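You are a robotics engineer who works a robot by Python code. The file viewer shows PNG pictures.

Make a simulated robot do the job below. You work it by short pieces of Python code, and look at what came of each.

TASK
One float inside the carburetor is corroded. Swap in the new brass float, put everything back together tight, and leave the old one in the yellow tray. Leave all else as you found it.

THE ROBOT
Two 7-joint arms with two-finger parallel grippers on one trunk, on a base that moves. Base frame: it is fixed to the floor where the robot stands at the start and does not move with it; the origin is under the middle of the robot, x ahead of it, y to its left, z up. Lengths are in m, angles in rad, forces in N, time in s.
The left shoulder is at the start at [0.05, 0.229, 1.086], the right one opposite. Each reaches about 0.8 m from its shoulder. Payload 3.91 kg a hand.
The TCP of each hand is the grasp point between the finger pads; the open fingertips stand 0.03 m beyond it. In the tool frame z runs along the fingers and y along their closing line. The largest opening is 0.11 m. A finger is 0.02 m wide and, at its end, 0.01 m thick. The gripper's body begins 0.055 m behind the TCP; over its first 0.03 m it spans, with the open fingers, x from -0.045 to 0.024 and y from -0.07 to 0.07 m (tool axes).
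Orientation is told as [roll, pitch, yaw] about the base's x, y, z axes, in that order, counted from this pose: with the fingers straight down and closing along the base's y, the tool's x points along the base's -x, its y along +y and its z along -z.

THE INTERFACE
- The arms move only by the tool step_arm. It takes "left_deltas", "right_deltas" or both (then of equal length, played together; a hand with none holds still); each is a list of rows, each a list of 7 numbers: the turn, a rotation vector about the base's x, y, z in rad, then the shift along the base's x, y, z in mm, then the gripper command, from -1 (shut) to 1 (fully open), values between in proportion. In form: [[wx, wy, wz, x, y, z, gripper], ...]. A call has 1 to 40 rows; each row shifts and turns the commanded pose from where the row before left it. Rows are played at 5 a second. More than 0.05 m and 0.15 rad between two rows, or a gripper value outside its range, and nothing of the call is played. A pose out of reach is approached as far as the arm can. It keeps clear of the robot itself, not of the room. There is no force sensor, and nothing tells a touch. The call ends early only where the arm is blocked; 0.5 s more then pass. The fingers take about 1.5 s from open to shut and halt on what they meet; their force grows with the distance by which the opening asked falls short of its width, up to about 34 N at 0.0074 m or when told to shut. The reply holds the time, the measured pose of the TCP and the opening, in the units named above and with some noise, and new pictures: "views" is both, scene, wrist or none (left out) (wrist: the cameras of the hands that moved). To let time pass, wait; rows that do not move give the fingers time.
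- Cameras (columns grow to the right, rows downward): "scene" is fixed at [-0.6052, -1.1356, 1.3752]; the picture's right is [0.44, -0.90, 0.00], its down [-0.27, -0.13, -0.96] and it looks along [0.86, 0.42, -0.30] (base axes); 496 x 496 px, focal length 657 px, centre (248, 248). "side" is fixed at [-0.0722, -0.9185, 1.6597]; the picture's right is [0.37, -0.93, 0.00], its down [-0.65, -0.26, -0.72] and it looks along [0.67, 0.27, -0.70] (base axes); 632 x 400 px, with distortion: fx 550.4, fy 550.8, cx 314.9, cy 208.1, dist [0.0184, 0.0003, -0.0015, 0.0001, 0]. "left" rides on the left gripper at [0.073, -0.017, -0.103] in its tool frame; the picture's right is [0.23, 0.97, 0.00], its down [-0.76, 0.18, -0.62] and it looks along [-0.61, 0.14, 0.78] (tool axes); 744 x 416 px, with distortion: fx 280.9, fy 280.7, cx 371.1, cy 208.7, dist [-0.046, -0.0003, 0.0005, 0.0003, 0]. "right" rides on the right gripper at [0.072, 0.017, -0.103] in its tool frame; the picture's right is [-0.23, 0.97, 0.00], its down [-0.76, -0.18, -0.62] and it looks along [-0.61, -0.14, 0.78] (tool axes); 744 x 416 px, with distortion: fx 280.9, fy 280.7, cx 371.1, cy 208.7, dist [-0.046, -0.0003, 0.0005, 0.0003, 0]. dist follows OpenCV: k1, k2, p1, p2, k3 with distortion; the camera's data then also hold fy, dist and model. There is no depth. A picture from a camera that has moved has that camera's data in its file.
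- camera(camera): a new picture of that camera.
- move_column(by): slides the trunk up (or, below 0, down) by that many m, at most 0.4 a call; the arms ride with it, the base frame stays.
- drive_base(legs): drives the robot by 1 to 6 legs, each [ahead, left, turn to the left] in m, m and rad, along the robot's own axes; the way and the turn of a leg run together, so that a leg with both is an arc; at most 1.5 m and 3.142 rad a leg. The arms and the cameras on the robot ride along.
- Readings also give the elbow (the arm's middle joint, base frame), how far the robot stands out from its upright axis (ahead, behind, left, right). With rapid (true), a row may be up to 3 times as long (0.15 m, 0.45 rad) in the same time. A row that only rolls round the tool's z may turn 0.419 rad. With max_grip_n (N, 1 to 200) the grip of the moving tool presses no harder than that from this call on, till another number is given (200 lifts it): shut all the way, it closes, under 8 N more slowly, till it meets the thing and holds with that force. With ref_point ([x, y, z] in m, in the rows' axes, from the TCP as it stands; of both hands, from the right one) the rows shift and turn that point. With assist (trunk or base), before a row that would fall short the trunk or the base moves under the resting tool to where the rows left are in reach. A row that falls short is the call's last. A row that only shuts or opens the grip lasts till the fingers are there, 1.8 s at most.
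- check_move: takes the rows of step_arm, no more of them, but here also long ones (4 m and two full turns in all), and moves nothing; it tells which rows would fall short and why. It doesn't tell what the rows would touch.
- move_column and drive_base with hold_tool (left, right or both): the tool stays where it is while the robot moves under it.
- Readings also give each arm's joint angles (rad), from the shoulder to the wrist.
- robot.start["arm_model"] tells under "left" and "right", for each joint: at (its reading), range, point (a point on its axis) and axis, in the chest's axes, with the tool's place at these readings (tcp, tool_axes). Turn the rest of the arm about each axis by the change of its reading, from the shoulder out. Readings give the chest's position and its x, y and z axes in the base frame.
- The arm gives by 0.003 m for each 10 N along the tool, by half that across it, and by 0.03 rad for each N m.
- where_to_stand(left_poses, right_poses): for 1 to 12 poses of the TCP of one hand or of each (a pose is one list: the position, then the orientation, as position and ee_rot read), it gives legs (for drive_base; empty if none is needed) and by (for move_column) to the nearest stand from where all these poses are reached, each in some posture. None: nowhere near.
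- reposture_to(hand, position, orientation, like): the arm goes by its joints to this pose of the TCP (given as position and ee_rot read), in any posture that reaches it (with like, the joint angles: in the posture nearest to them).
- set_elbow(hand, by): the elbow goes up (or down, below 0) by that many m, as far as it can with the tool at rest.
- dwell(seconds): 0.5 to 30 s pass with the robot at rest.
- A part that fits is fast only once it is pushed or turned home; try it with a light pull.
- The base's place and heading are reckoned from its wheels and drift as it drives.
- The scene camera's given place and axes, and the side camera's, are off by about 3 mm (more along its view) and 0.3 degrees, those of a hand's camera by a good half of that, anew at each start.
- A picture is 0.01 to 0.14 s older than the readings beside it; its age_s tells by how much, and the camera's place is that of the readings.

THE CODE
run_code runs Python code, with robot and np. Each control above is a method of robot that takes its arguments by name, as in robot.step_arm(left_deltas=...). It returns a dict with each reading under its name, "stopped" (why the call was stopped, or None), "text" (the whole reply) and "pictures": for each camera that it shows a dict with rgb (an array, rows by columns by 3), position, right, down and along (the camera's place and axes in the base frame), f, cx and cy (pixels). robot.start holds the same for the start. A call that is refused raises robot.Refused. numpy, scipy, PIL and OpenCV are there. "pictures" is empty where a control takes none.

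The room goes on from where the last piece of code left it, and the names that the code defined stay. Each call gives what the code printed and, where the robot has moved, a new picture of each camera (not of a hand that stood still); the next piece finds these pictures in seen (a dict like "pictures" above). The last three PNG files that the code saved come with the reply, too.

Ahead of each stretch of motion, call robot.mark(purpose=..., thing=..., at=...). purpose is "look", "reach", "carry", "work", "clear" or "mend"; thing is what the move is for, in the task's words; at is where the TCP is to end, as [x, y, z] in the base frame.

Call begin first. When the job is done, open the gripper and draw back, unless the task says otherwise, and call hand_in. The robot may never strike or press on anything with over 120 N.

Request:
begin()

```text
The code runs in /workdir/runs/start0.
clock: 0.0
left_position: [0.4157, -0.0278, 1.0431]
left_ee_rot: [0.001, 0.0, 0.003]
left_width: 0.1101
left_joint angles: [2.026, 0.164, -1.66, 1.517, -1.122, 1.585, -1.805]
left_elbow: [0.3271, 0.2586, 1.2213]
right_position: [0.0551, -0.4917, 1.0459]
right_ee_rot: [-0.001, -0.001, 0.0]
right_width: 0.1101
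right_joint angles: [2.084, 0.25, 1.072, 2.231, 0.969, 1.524, 0.548]
right_elbow: [0.3024, -0.3223, 1.2399]
trunk travel left (down, up): [-0.306, 0.197]
robot x, y, heading: [0.0015, 0.0002, -0.003]
stands out: [0.461, 0.295, 0.316, 0.563]
chest position: [0.001, -0.0003, 1.0849]
chest axes: [[1.0, 0.0, 0.0], [0.0, 1.0, 0.0], [0.0, 0.0, 1.0]]
at 0 s; pictures: scene, right, left, side
```

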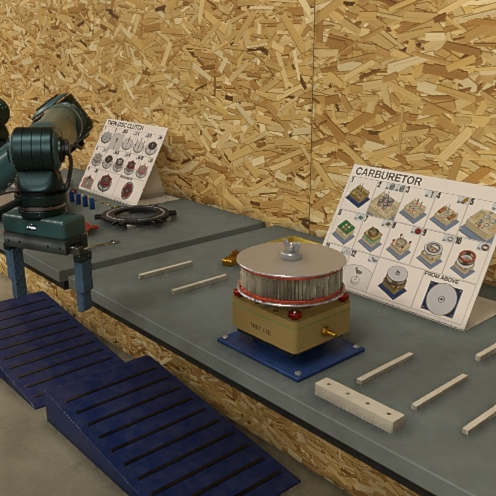

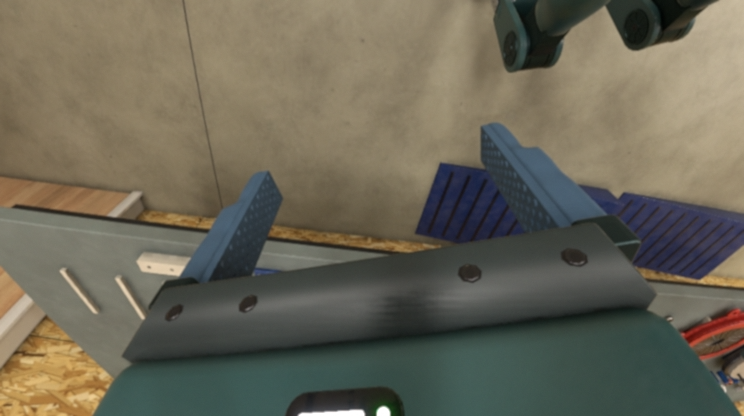

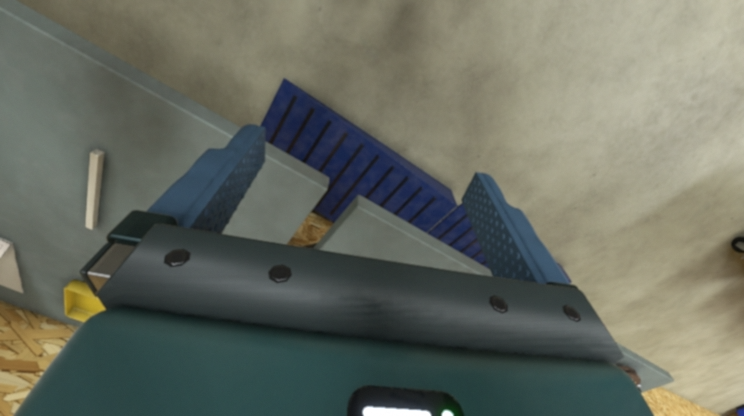

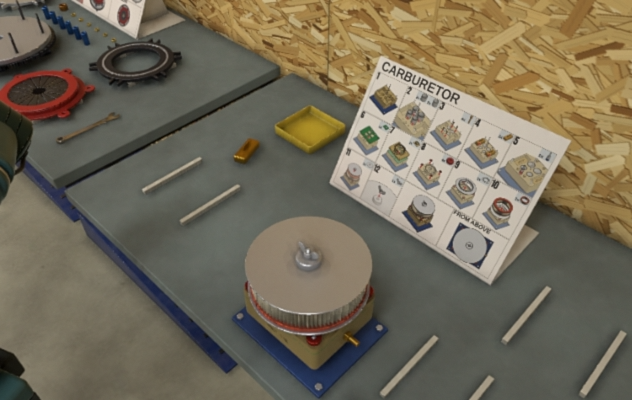

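```python
import cv2, numpy as np, json
from PIL import Image
print(robot.start.keys())
for k,v in robot.start['pictures'].items():
    print(k, {a:(b if a!='rgb' else b.shape) for a,b in v.items()})
print(json.dumps(robot.start['arm_model'],default=str)[:3000])
def save(name,rgb,box=None,scale=1):
    im=Image.fromarray(np.asarray(rgb).astype(np.uint8))
    if box: im=im.crop(box)
    if scale!=1: im=im.resize((int(im.width*scale),int(im.height*scale)),Image.BICUBIC)
    im.save(name)
P=robot.start['pictures']
save('a.png',P['side']['rgb'],(320,45,580,295),4)
save('b.png',P['scene']['rgb'],(200,150,496,440),4)
save('c.png',P['side']['rgb'],(130,90,440,400),3)
```

```text
dict_keys(['stopped', 'text', 'clock', 'left_position', 'left_ee_rot', 'left_width', 'left_joint angles', 'left_elbow', 'right_position', 'right_ee_rot', 'right_width', 'right_joint angles', 'right_elbow', 'trunk travel left (down, up)', 'robot x, y, heading', 'stands out', 'chest position', 'chest axes', 'pictures', 'arm_model'])
scene {'position': array([-0.6052, -1.1356,  1.3752]), 'right': array([ 0.4438, -0.8961,  0.    ]), 'down': array([-0.2652, -0.1313, -0.9552]), 'along': array([ 0.856 ,  0.4239, -0.2959]), 'f': 657.2, 'cx': 248.0, 'cy': 248.0, 'age_s': 0.106, 'rgb': (496, 496, 3)}
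right {'position': array([-0.0161, -0.4775,  1.1486]), 'right': array([ 2.261e-01,  9.741e-01, -6.000e-04]), 'down': array([ 0.7617, -0.1763,  0.6235]), 'along': array([ 0.6073, -0.1414, -0.7818]), 'f': 280.9, 'cx': 371.1, 'cy': 208.7, 'fy': 280.7, 'dist': array([-0.046 , -0.0003,  0.0005,  0.0003,  0.    ]), 'model': 'radial', 'age_s': 0.051, 'rgb': (416, 744, 3)}
left {'position': array([ 0.3432, -0.0437,  1.1452]), 'right': array([-2.293e-01,  9.734e-01,  4.000e-04]), 'down': array([0.7608, 0.1789, 0.6238]), 'along': array([ 0.6072,  0.1433, -0.7815]), 'f': 280.9, 'cx': 371.1, 'cy': 208.7, 'fy': 280.7, 'dist': array([-0.046 , -0.0003,  0.0005,  0.0003,  0.    ]), 'model': 'radial', 'age_s': 0.038, 'rgb': (416, 744, 3)}
side {'position': array([-0.0722, -0.9185,  1.6597]), 'right': array([ 0.3696, -0.9292,  0.    ]), 'down': array([-0.6473, -0.2574, -0.7175]), 'along': array([ 0.6667,  0.2652, -0.6966]), 'f': 550.4, 'cx': 314.9, 'cy': 208.1, 'fy': 550.8, 'dist': array([ 0.0184,  0.0003, -0.0015,  0.0001,  0.    ]), 'model': 'radial', 'age_s': 0.103, 'rgb': (400, 632, 3)}
{"left": {"at": [2.02598, 0.16354, -1.66033, 1.51634, -1.12277, 1.58476, -1.80432], "range": [[-1.15192, 2.96706], [-0.40143, 2.56563], [-2.56563, 2.56563], [0.03491, 2.51327], [-2.86234, 2.86234], [-2.00713, 2.00713], [-3.00197, 3.00197]], "point": [[0.05, 0.1646, 0.0], [0.05, 0.229, 0.0], [0.1324, 0.2441, 0.0403], [0.3284, 0.2598, 0.1343], [0.3683, 0.1708, 0.1444], [0.4158, -0.0276, 0.1474], [0.4158, -0.0276, 0.0924]], "axis": [[0.0, -1.0, 0.0], [-0.4396, 0.0, 0.8982], [-0.8862, -0.1629, -0.4338], [0.4248, 0.0882, -0.901], [-0.233, 0.9724, -0.0146], [0.9725, 0.233, 0.0005], [-0.0007, 0.0005, 1.0]], "slides": [false, false, false, false, false, false, false], "tcp": [0.4159, -0.0277, -0.0426], "tool_axes":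 [[-1.0, -0.0017, -0.0007], [-0.0017, 1.0, -0.0005], [0.0007, -0.0005, -1.0]]}, "right": {"at": [2.08445, 0.24993, 1.07181, 2.23036, 0.96831, 1.52385, 0.54821], "range": [[-1.15192, 2.96706], [-0.40143, 2.56563], [-2.56563, 2.56563], [0.03491, 2.51327], [-2.86234, 2.86234], [-2.00713, 2.00713], [-3.00197, 3.00197]], "point": [[0.05, -0.1646, 0.0], [0.05, -0.229, 0.0], [0.1285, -0.252, 0.0443], [0.3031, -0.3227, 0.1538], [0.2294, -0.387, 0.1606], [0.0555, -0.4933, 0.1511], [0.0555, -0.4933, 0.0961]], "axis": [[0.0, -1.0, 0.0], [0.4914, 0.0, -0.8709], [0.8439, -0.2474, 0.4761], [0.3284, -0.4637, -0.8229], [-0.8525, -0.5207, -0.0468], [0.5213, -0.8534, 0.0003], [0.0, -0.0004, -1.0]], "slides": [false, false, false, false, false, false, false], "tcp": [0.0555, -0.4933, -0.0389], "tool_axes": [[-1.0, -0.0002, 0.0], [-0.0002, 1.0, -0.0004], [0.0, -0.0004, -1.0]]}}
at 0 s; pictures: a.png, b.png, c.png
```

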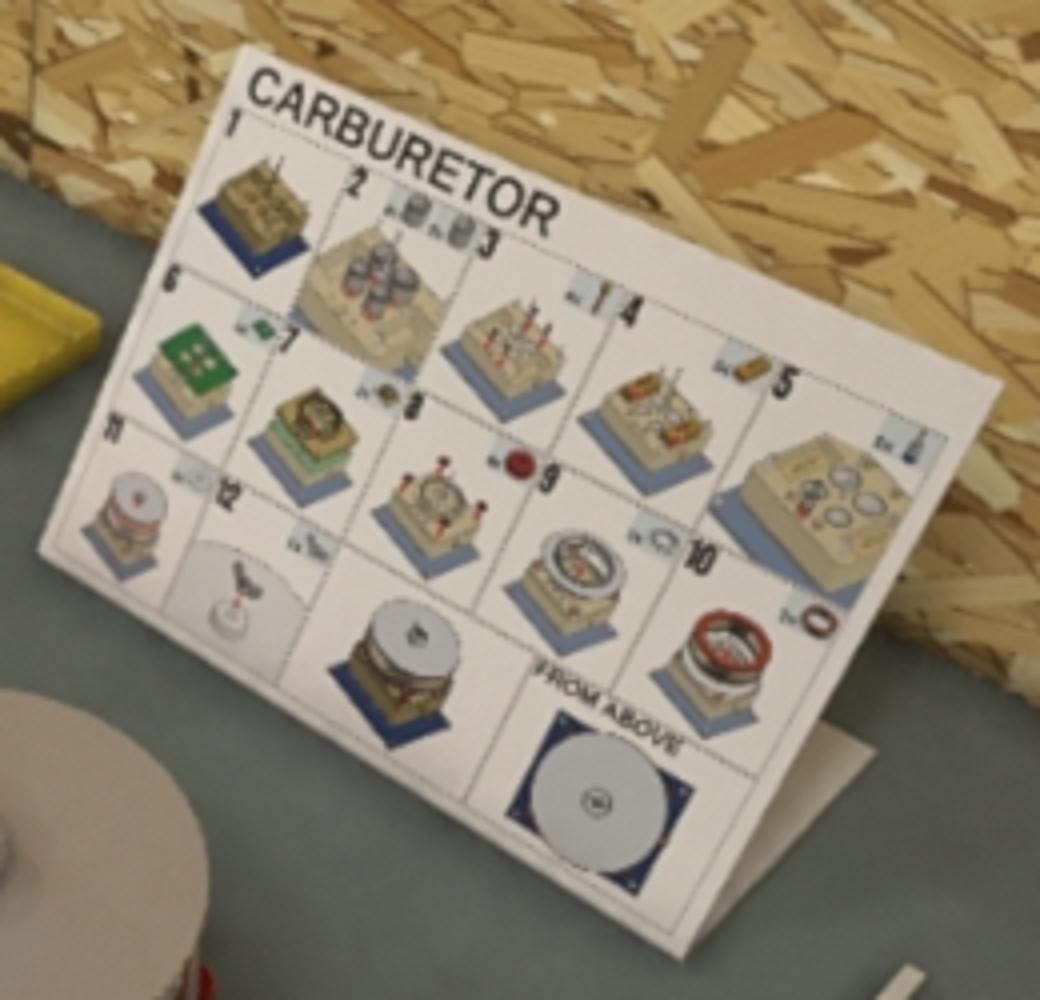

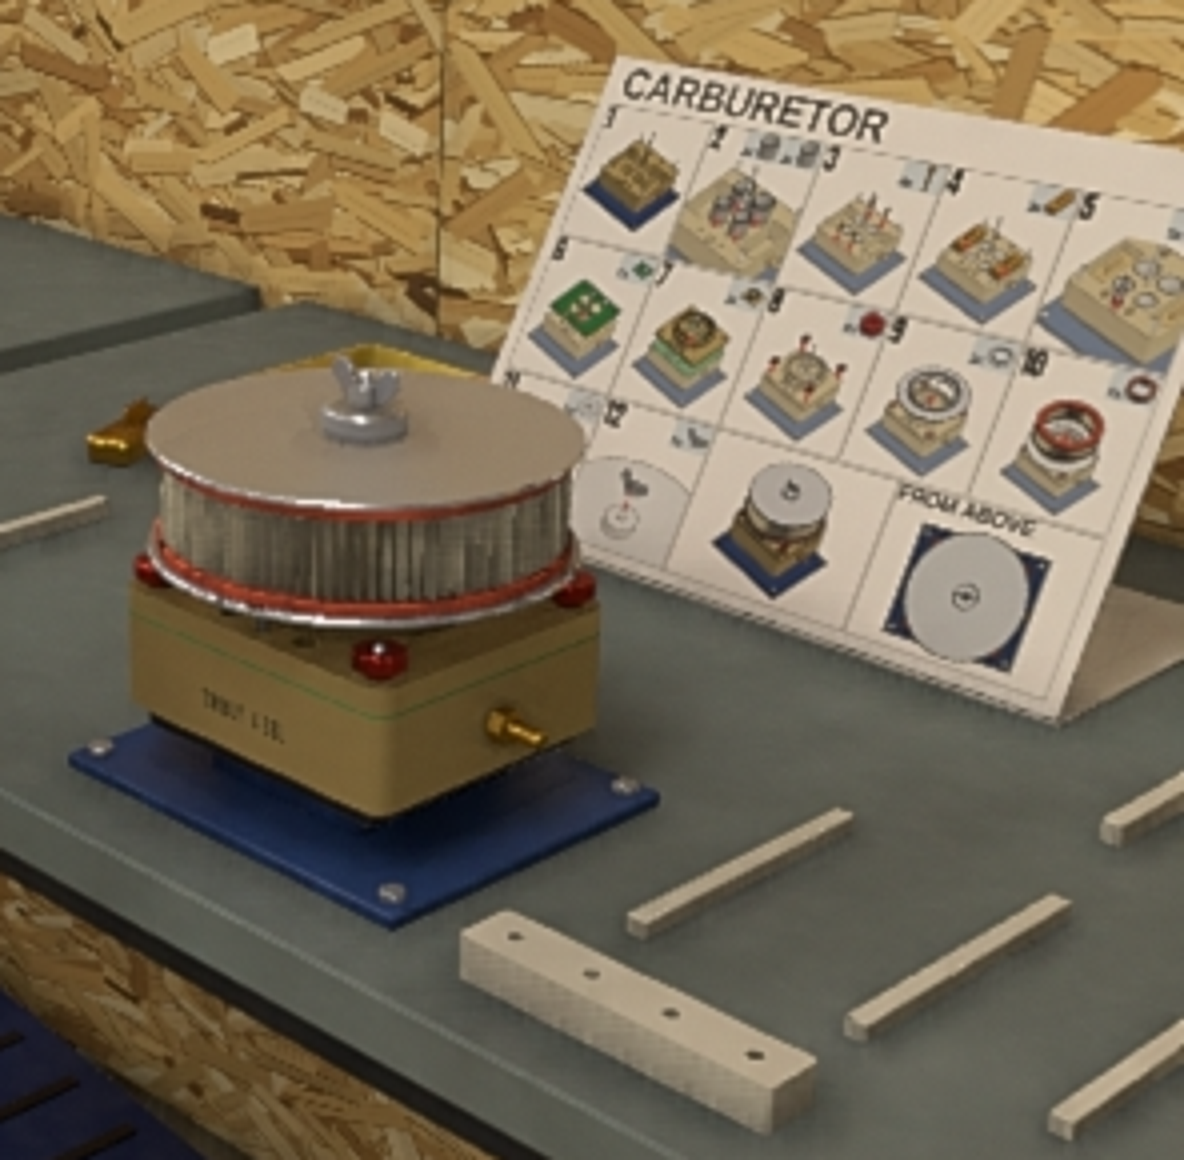

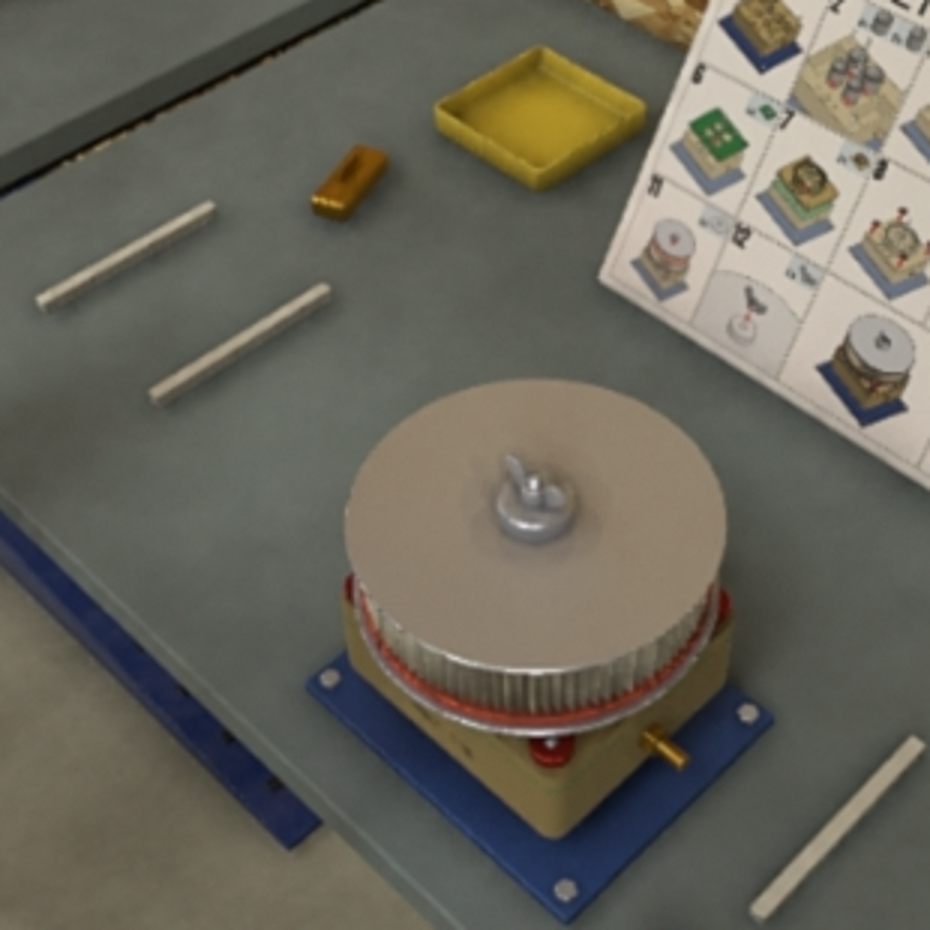

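```python
def cam_K(c):
    return np.array([[c['f'],0,c['cx']],[0,c.get('fy',c['f']),c['cy']],[0,0,1.]])
def cam_R(c):
    return np.array([c['right'],c['down'],c['along']],float)
def proj(c,X):
    X=np.atleast_2d(np.array(X,float))
    Y=(X-np.array(c['position']))@cam_R(c).T
    d=np.array(c.get('dist',np.zeros(5)),float)
    x=Y[:,0]/Y[:,2]; y=Y[:,1]/Y[:,2]; r2=x*x+y*y
    k=1+d[0]*r2+d[1]*r2**2+d[4]*r2**3
    xd=x*k+2*d[2]*x*y+d[3]*(r2+2*x*x); yd=y*k+d[2]*(r2+2*y*y)+2*d[3]*x*y
    return np.c_[c['f']*xd+c['cx'],c.get('fy',c['f'])*yd+c['cy']].squeeze()
def ray(c,uv):
    d=np.array(c.get('dist',np.zeros(5)),float)
    p=cv2.undistortPointsIter(np.array([[uv]],float),cam_K(c),d,None,None,(3,50,1e-10))[0,0]
    v=cam_R(c).T@np.array([p[0],p[1],1.]); return np.array(c['position'],float),v/np.linalg.norm(v)
def onz(c,uv,z):
    o,v=ray(c,uv); return o+v*(z-o[2])/v[2]
def tri(*obs):
    A=np.zeros((3,3));b=np.zeros(3)
    for c,uv in obs:
        o,v=ray(c,uv); M=np.eye(3)-np.outer(v,v); A+=M;b+=M@o
    X=np.linalg.solve(A,b)
    return X,[np.round(proj(c,X)-np.array(uv),1) for c,uv in obs]
def snap(name,n=1):
    ims=[]
    for i in range(n):
        r=robot.camera(camera=name); c=r['pictures'][name]; ims.append(c['rgb'].astype(np.float32))
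    c=dict(c); c['rgb']=np.clip(np.mean(ims,0)+.5,0,255).astype(np.uint8); return c
from PIL import ImageDraw
def crop(name,c,box,scale,grid=None,pts=None,gamma=1.0,lines=None):
    rgb=c['rgb'] if isinstance(c,dict) else c
    if gamma!=1: rgb=(255*(rgb/255.)**gamma).astype(np.uint8)
    im=Image.fromarray(rgb).crop(box)
    im=im.resize((int(im.width*scale),int(im.height*scale)),Image.LANCZOS)
    d=ImageDraw.Draw(im)
    f=lambda u,v:((u-box[0]+.5)*scale-.5,(v-box[1]+.5)*scale-.5)
    if grid:
        for u in range((box[0]//grid+1)*grid,box[2],grid):
            x=f(u,0)[0]; d.line([(x,0),(x,10)],fill=(0,255,255)); d.text((x+2,10),str(u),fill=(0,255,255))
            for v in range((box[1]//grid+1)*grid,box[3],grid):
                y=f(u,v)[1]; d.point([(x,y),(x+1,y),(x-1,y),(x,y+1),(x,y-1)],fill=(0,255,255))
        for v in range((box[1]//grid+1)*grid,box[3],grid):
            y=f(0,v)[1]; d.line([(0,y),(10,y)],fill=(0,255,255)); d.text((12,y-5),str(v),fill=(0,255,255))
    if pts is not None:
        for p in np.atleast_2d(pts):
            x,y=f(*p); d.line([(x-4,y),(x+4,y)],fill=(255,0,255)); d.line([(x,y-4),(x,y+4)],fill=(255,0,255))
    if lines is not None:
        for L in lines:
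            d.line([f(*p) for p in L],fill=(0,255,0))
    im.save(name)
S0=snap('scene',8); D0=snap('side',8)
print(S0['position'],D0['position'])
crop('a.png',S0,(205,225,375,390),7,10)
crop('b.png',D0,(220,205,400,400),6,10)
crop('c.png',S0,(300,330,496,450),6,10)
```

```text
[-0.6052 -1.1356  1.3752] [-0.0722 -0.9185  1.6597]
at 0 s; pictures: a.png, b.png, c.png
```

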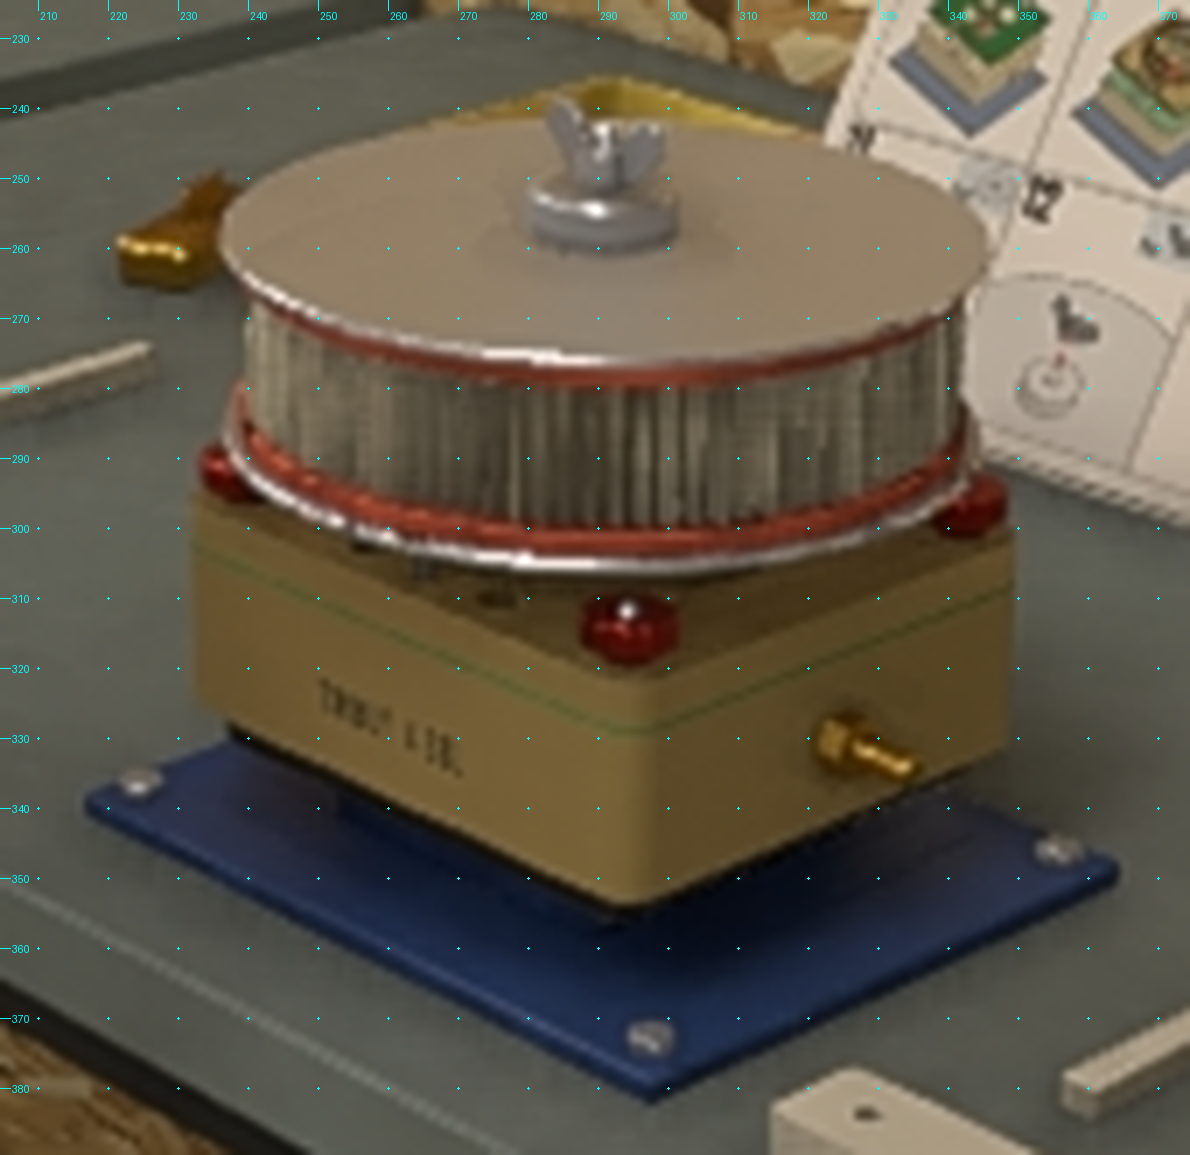

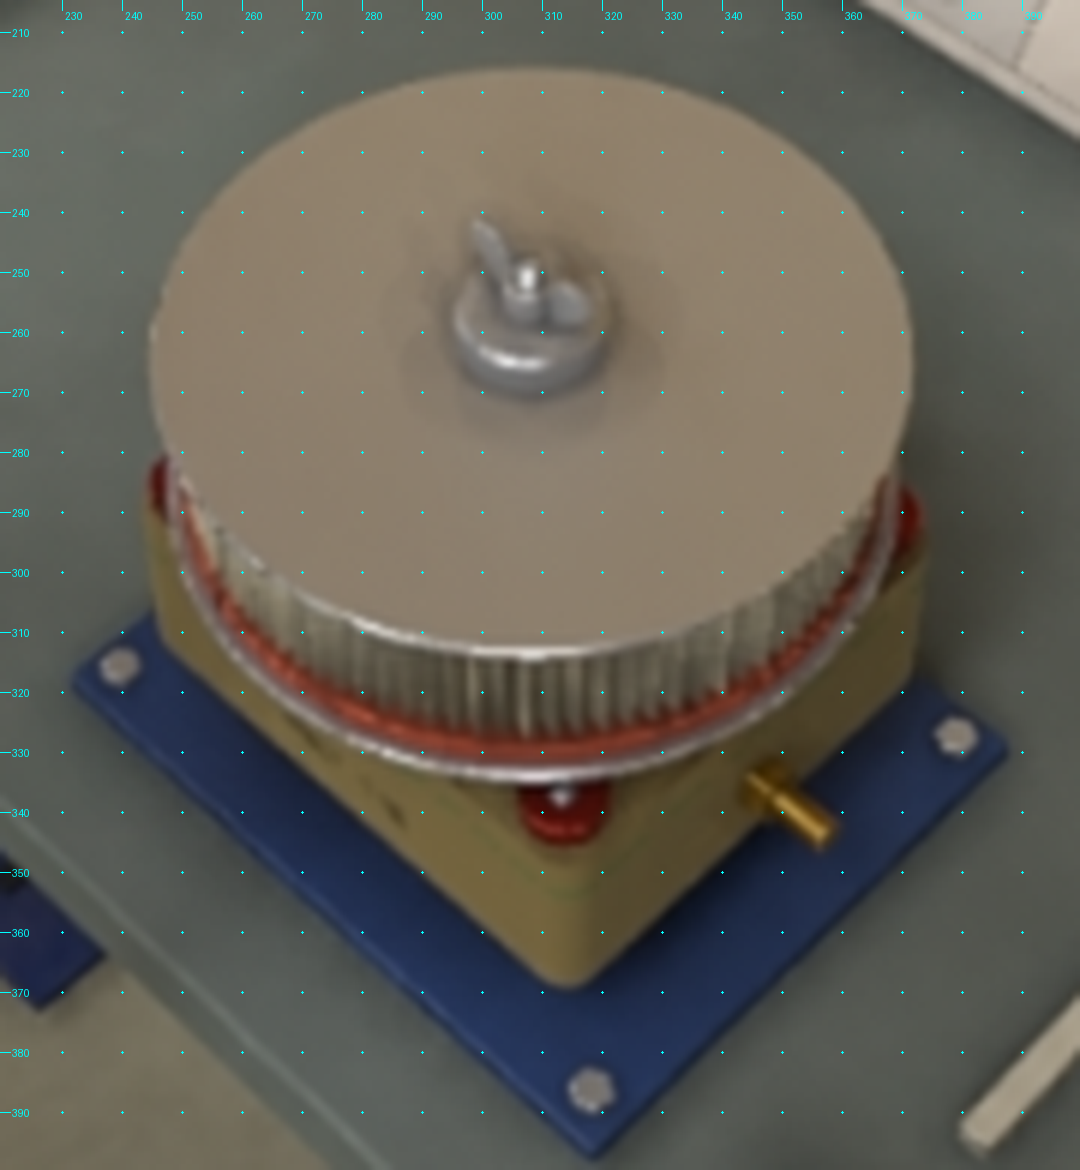

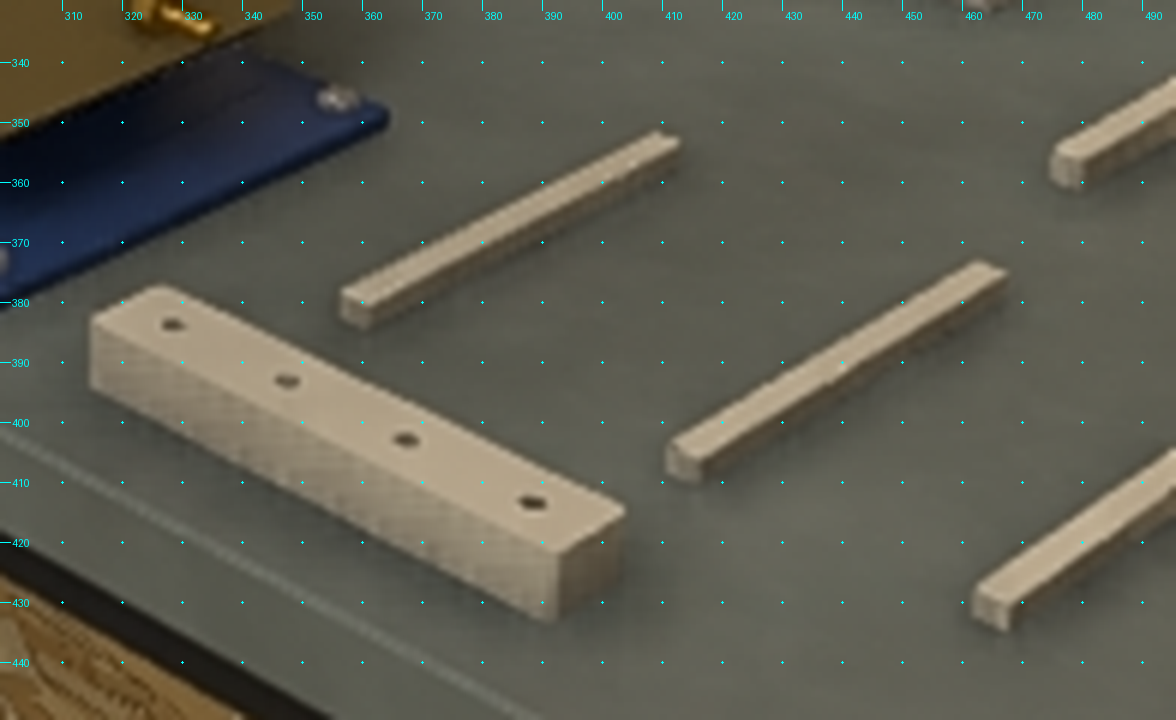

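```python
pts={'boltL':((224.3,336.2),(239.5,315.4)),'boltF':((297.4,372.6),(318.2,386.2)),'boltR':((355.5,346),(379,327.2)),
'stud':((290.3,243.5),(307.5,249.5)),'nutF':((294.2,311.5),(313.2,337.2)),'barb':((334.5,334),(357,343.5)),
'wingL':((284,239),(299.5,242)),'wingR':((298,243),(315,254)),
'plateL':((216.8,339.5),(231.5,317.5)),'plateF':((297.7,380),(318.5,396)),'plateR':((364,348.5),(387.5,329))}
T={}
for k,(a,b) in pts.items():
    X,e=tri((S0,a),(D0,b)); T[k]=X; print(k,X.round(4),e)
crop('a.png',D0,(130,90,360,240),5,10)
crop('b.png',D0,(370,270,632,400),4.5,10)
crop('c.png',S0,(120,225,260,305),8,10)
```

```text
boltL [ 0.4072 -0.5836  0.8415] [array([ 0., -0.]), array([-0., -0.])]
boltF [ 0.3332 -0.7638  0.8416] [array([-0.5, -0. ]), array([ 0.5, -0. ])]
boltR [ 0.4746 -0.8219  0.8426] [array([-0.3, -0. ]), array([ 0.4, -0. ])]
stud [ 0.4385 -0.7033  1.0345] [array([ 0., -0.]), array([-0., -0.])]
nutF [ 0.354  -0.747   0.9429] [array([-0.5, -0. ]), array([ 0.5, -0. ])]
barb [ 0.3976 -0.8051  0.8951] [array([-0.7, -0. ]), array([ 0.8, -0. ])]
wingL [ 0.4441 -0.6882  1.0394] [array([-0.1, -0. ]), array([ 0.2, -0. ])]
wingR [ 0.4304 -0.72    1.0399] [array([-0.7, -0. ]), array([ 0.8, -0. ])]
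plateL [ 0.4026 -0.5694  0.8335] [array([-0.1, -0. ]), array([0.1, 0. ])]
plateF [ 0.3213 -0.7692  0.8346] [array([-0.6, -0. ]), array([ 0.6, -0. ])]
plateR [ 0.4794 -0.8365  0.8386] [array([-0.5,  0. ]), array([ 0.5, -0. ])]
at 0 s; pictures: a.png, b.png, c.png
```

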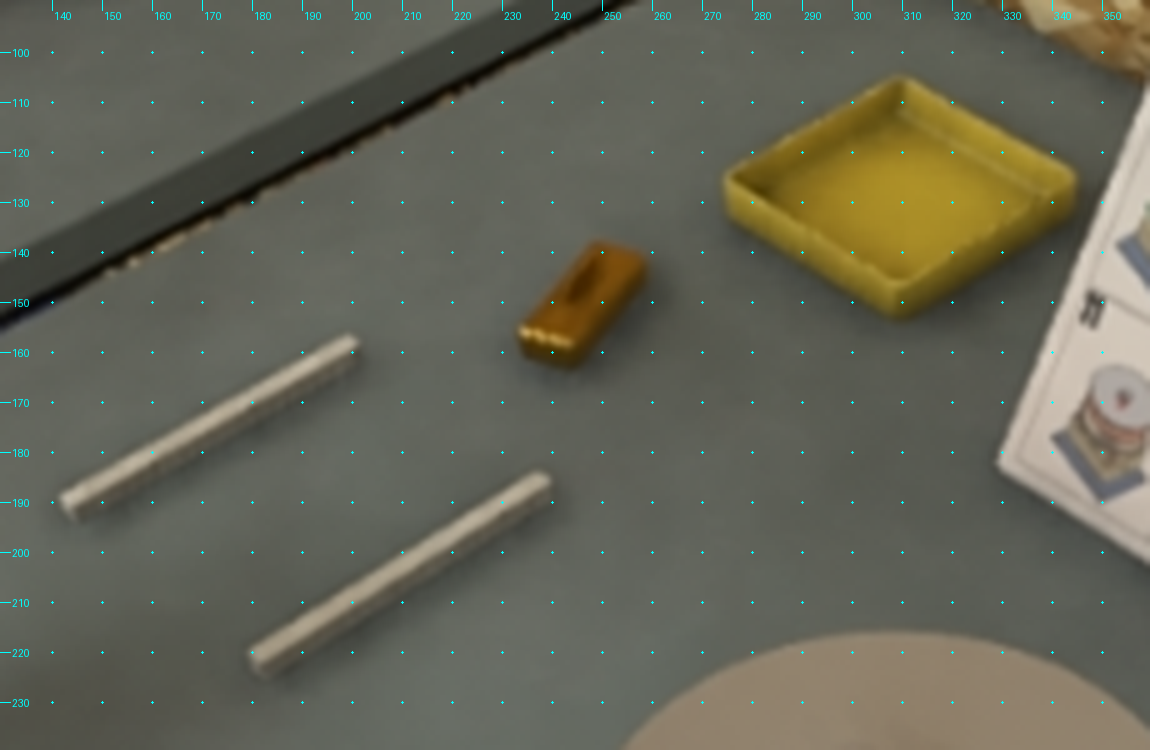

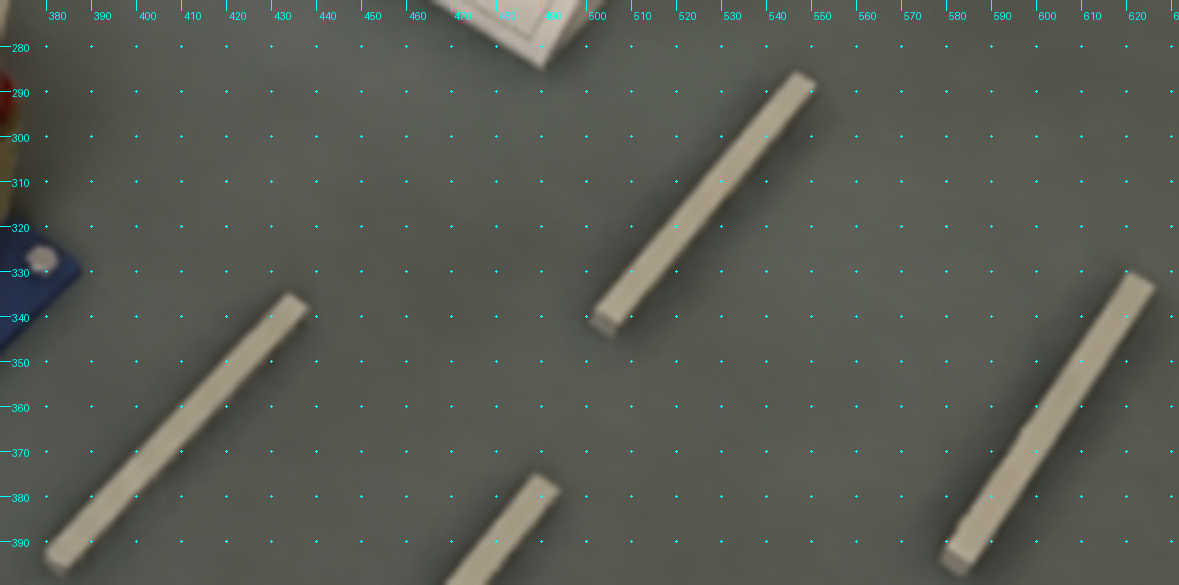

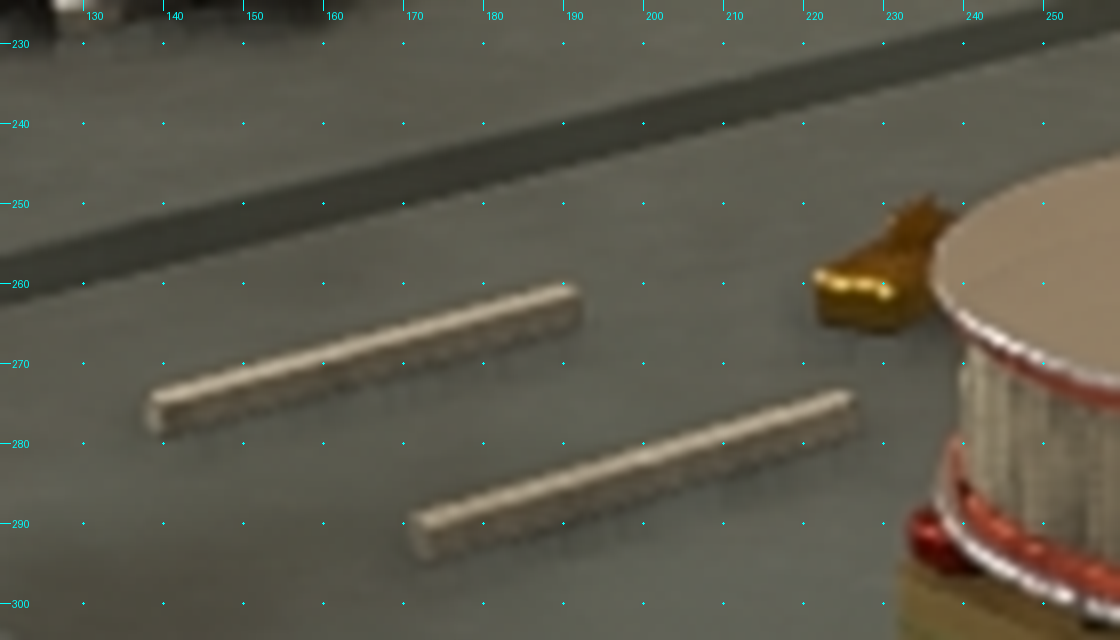

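```python
pts={'A1n':((139.5,274.3),(143,189.5)),'A1f':((190.5,260.5),(200,157.5)),'A2n':((172.5,289.5),(181,220.5)),'A2f':((225,274),(238,185.3)),
'B1n':((358.5,378.8),(382.5,393)),'B1f':((411,352.3),(436,336.5)),'B2f':((465,373.8),(491.5,376.8)),'C1n':((477.3,355),(504.5,340))}
for k,(a,b) in pts.items():
    X,e=tri((S0,a),(D0,b)); T[k]=X; print(k,X.round(4),e)
def ortho(c,z,x0,x1,y0,y1,res=0.001):
    xs=np.arange(x1,x0,-res); ys=np.arange(y1,y0,-res)
    Xg,Yg=np.meshgrid(xs,ys,indexing='ij')
    uv=proj(c,np.c_[Xg.ravel(),Yg.ravel(),np.full(Xg.size,z)]).reshape(Xg.shape+(2,)).astype(np.float32)
    front=((np.stack([Xg,Yg,np.full(Xg.shape,z)],-1)-c['position'])@np.array(c['along']))>0.01
    im=cv2.remap(c['rgb'],uv[...,0],uv[...,1],cv2.INTER_CUBIC); im[~front]=0
    return im
def gridded(im,x0,x1,y0,y1,res,step=0.1):
    im=Image.fromarray(im); d=ImageDraw.Draw(im)
    for x in np.arange(np.ceil(x0/step)*step,x1,step):
        r=(x1-x)/res; d.line([(0,r),(im.width,r)],fill=(0,200,200)); d.text((2,r+1),'x%.2f'%x,fill=(255,255,255))
    for y in np.arange(np.ceil(y0/step)*step,y1,step):
        cc=(y1-y)/res; d.line([(cc,0),(cc,im.height)],fill=(0,200,200)); d.text((cc+2,2),'y%.2f'%y,fill=(255,255,255))
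    return im
ext=(-0.1,1.2,-1.5,0.3)
gridded(ortho(D0,0.83,*ext,0.0015),*ext,0.0015).save('a.png')
gridded(ortho(S0,0.83,*ext,0.0015),*ext,0.0015).save('b.png')
gridded(ortho(P['right'],0.83,*ext,0.0015),*ext,0.0015).save('c.png')
```

```text
A1n [ 0.6234 -0.2344  0.8435] [array([0.1, 0. ]), array([-0.1, -0. ])]
A1f [ 0.7654 -0.2939  0.8451] [array([0.6, 0.1]), array([-0.7, -0. ])]
A2n [ 0.5715 -0.3623  0.8435] [array([0.3, 0. ]), array([-0.3, -0. ])]
A2f [ 0.7103 -0.4231  0.8463] [array([0.3, 0. ]), array([-0.3, -0. ])]
B1n [ 0.361  -0.8626  0.84  ] [array([-0.6, -0. ]), array([ 0.6, -0. ])]
B1f [ 0.4932 -0.919   0.8427] [array([-0.9,  0.1]), array([ 0.9, -0. ])]
B2f [ 0.4524 -1.0193  0.8425] [array([-1.2,  0.1]), array([ 1.3, -0. ])]
C1n [ 0.5273 -1.0286  0.8462] [array([-1.1,  0.1]), array([ 1.1, -0.1])]
at 0 s; pictures: a.png, b.png, c.png
```

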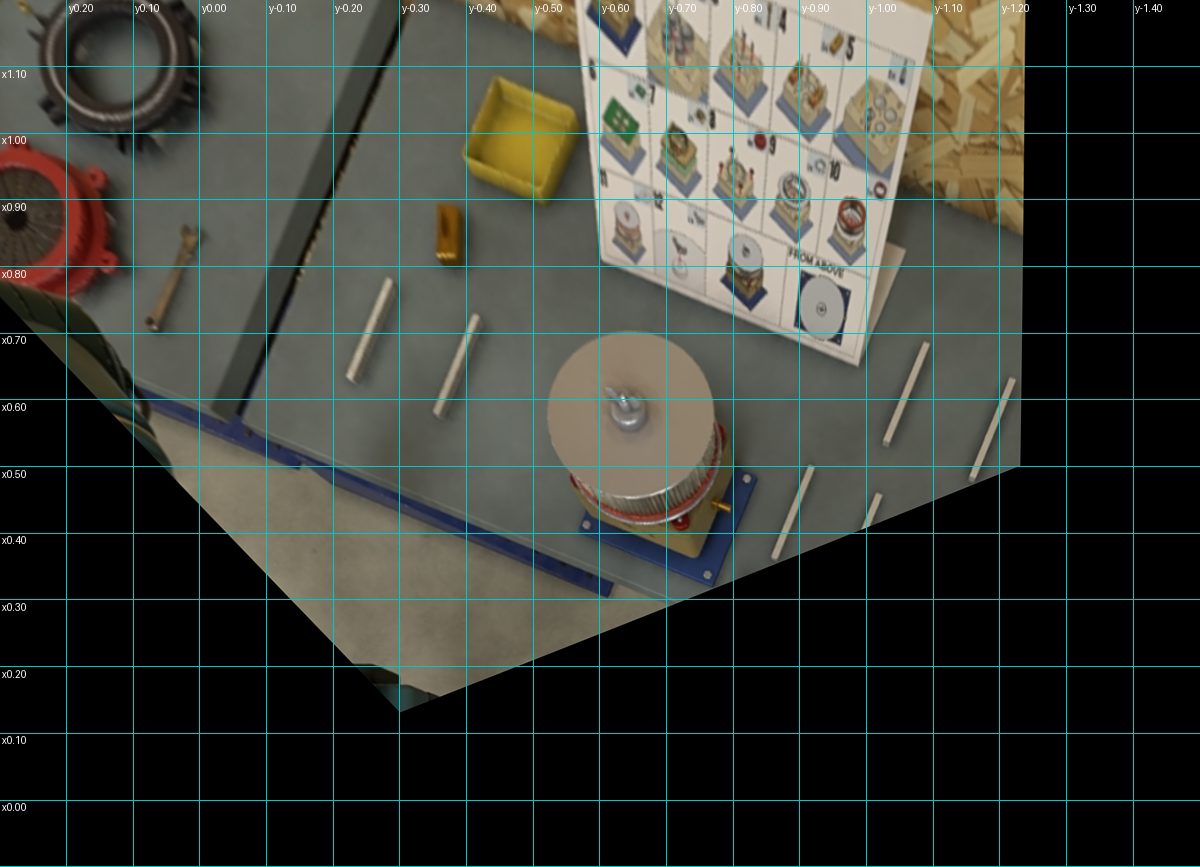

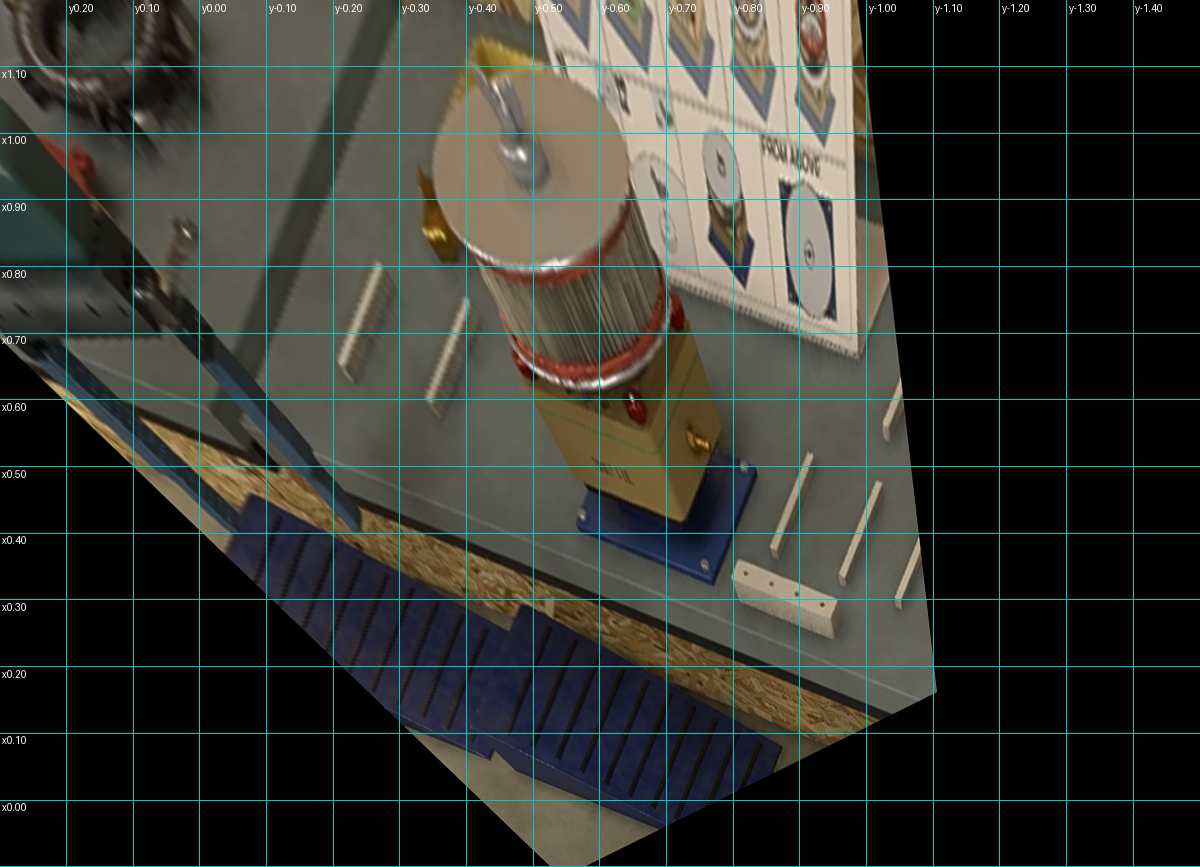

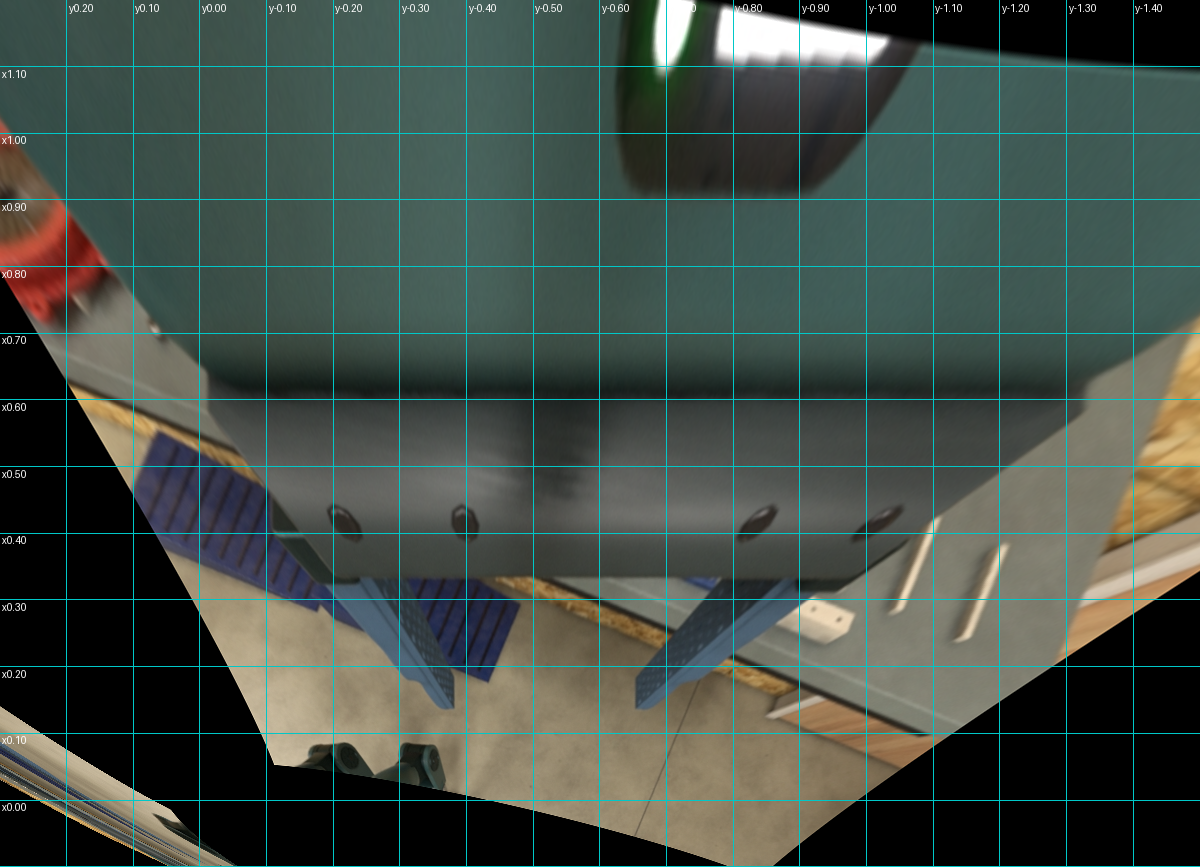

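```python
R0=snap('right',4); L0=snap('left',4)
crop('a.png',S0,(0,270,330,496),3.6,20,gamma=0.7)
crop('b.png',R0,(380,0,744,320),3.2,20,gamma=0.7)
crop('c.png',L0,(200,40,600,320),3,20,gamma=0.7)
```

```text
at 0 s; pictures: a.png, b.png, c.png
```

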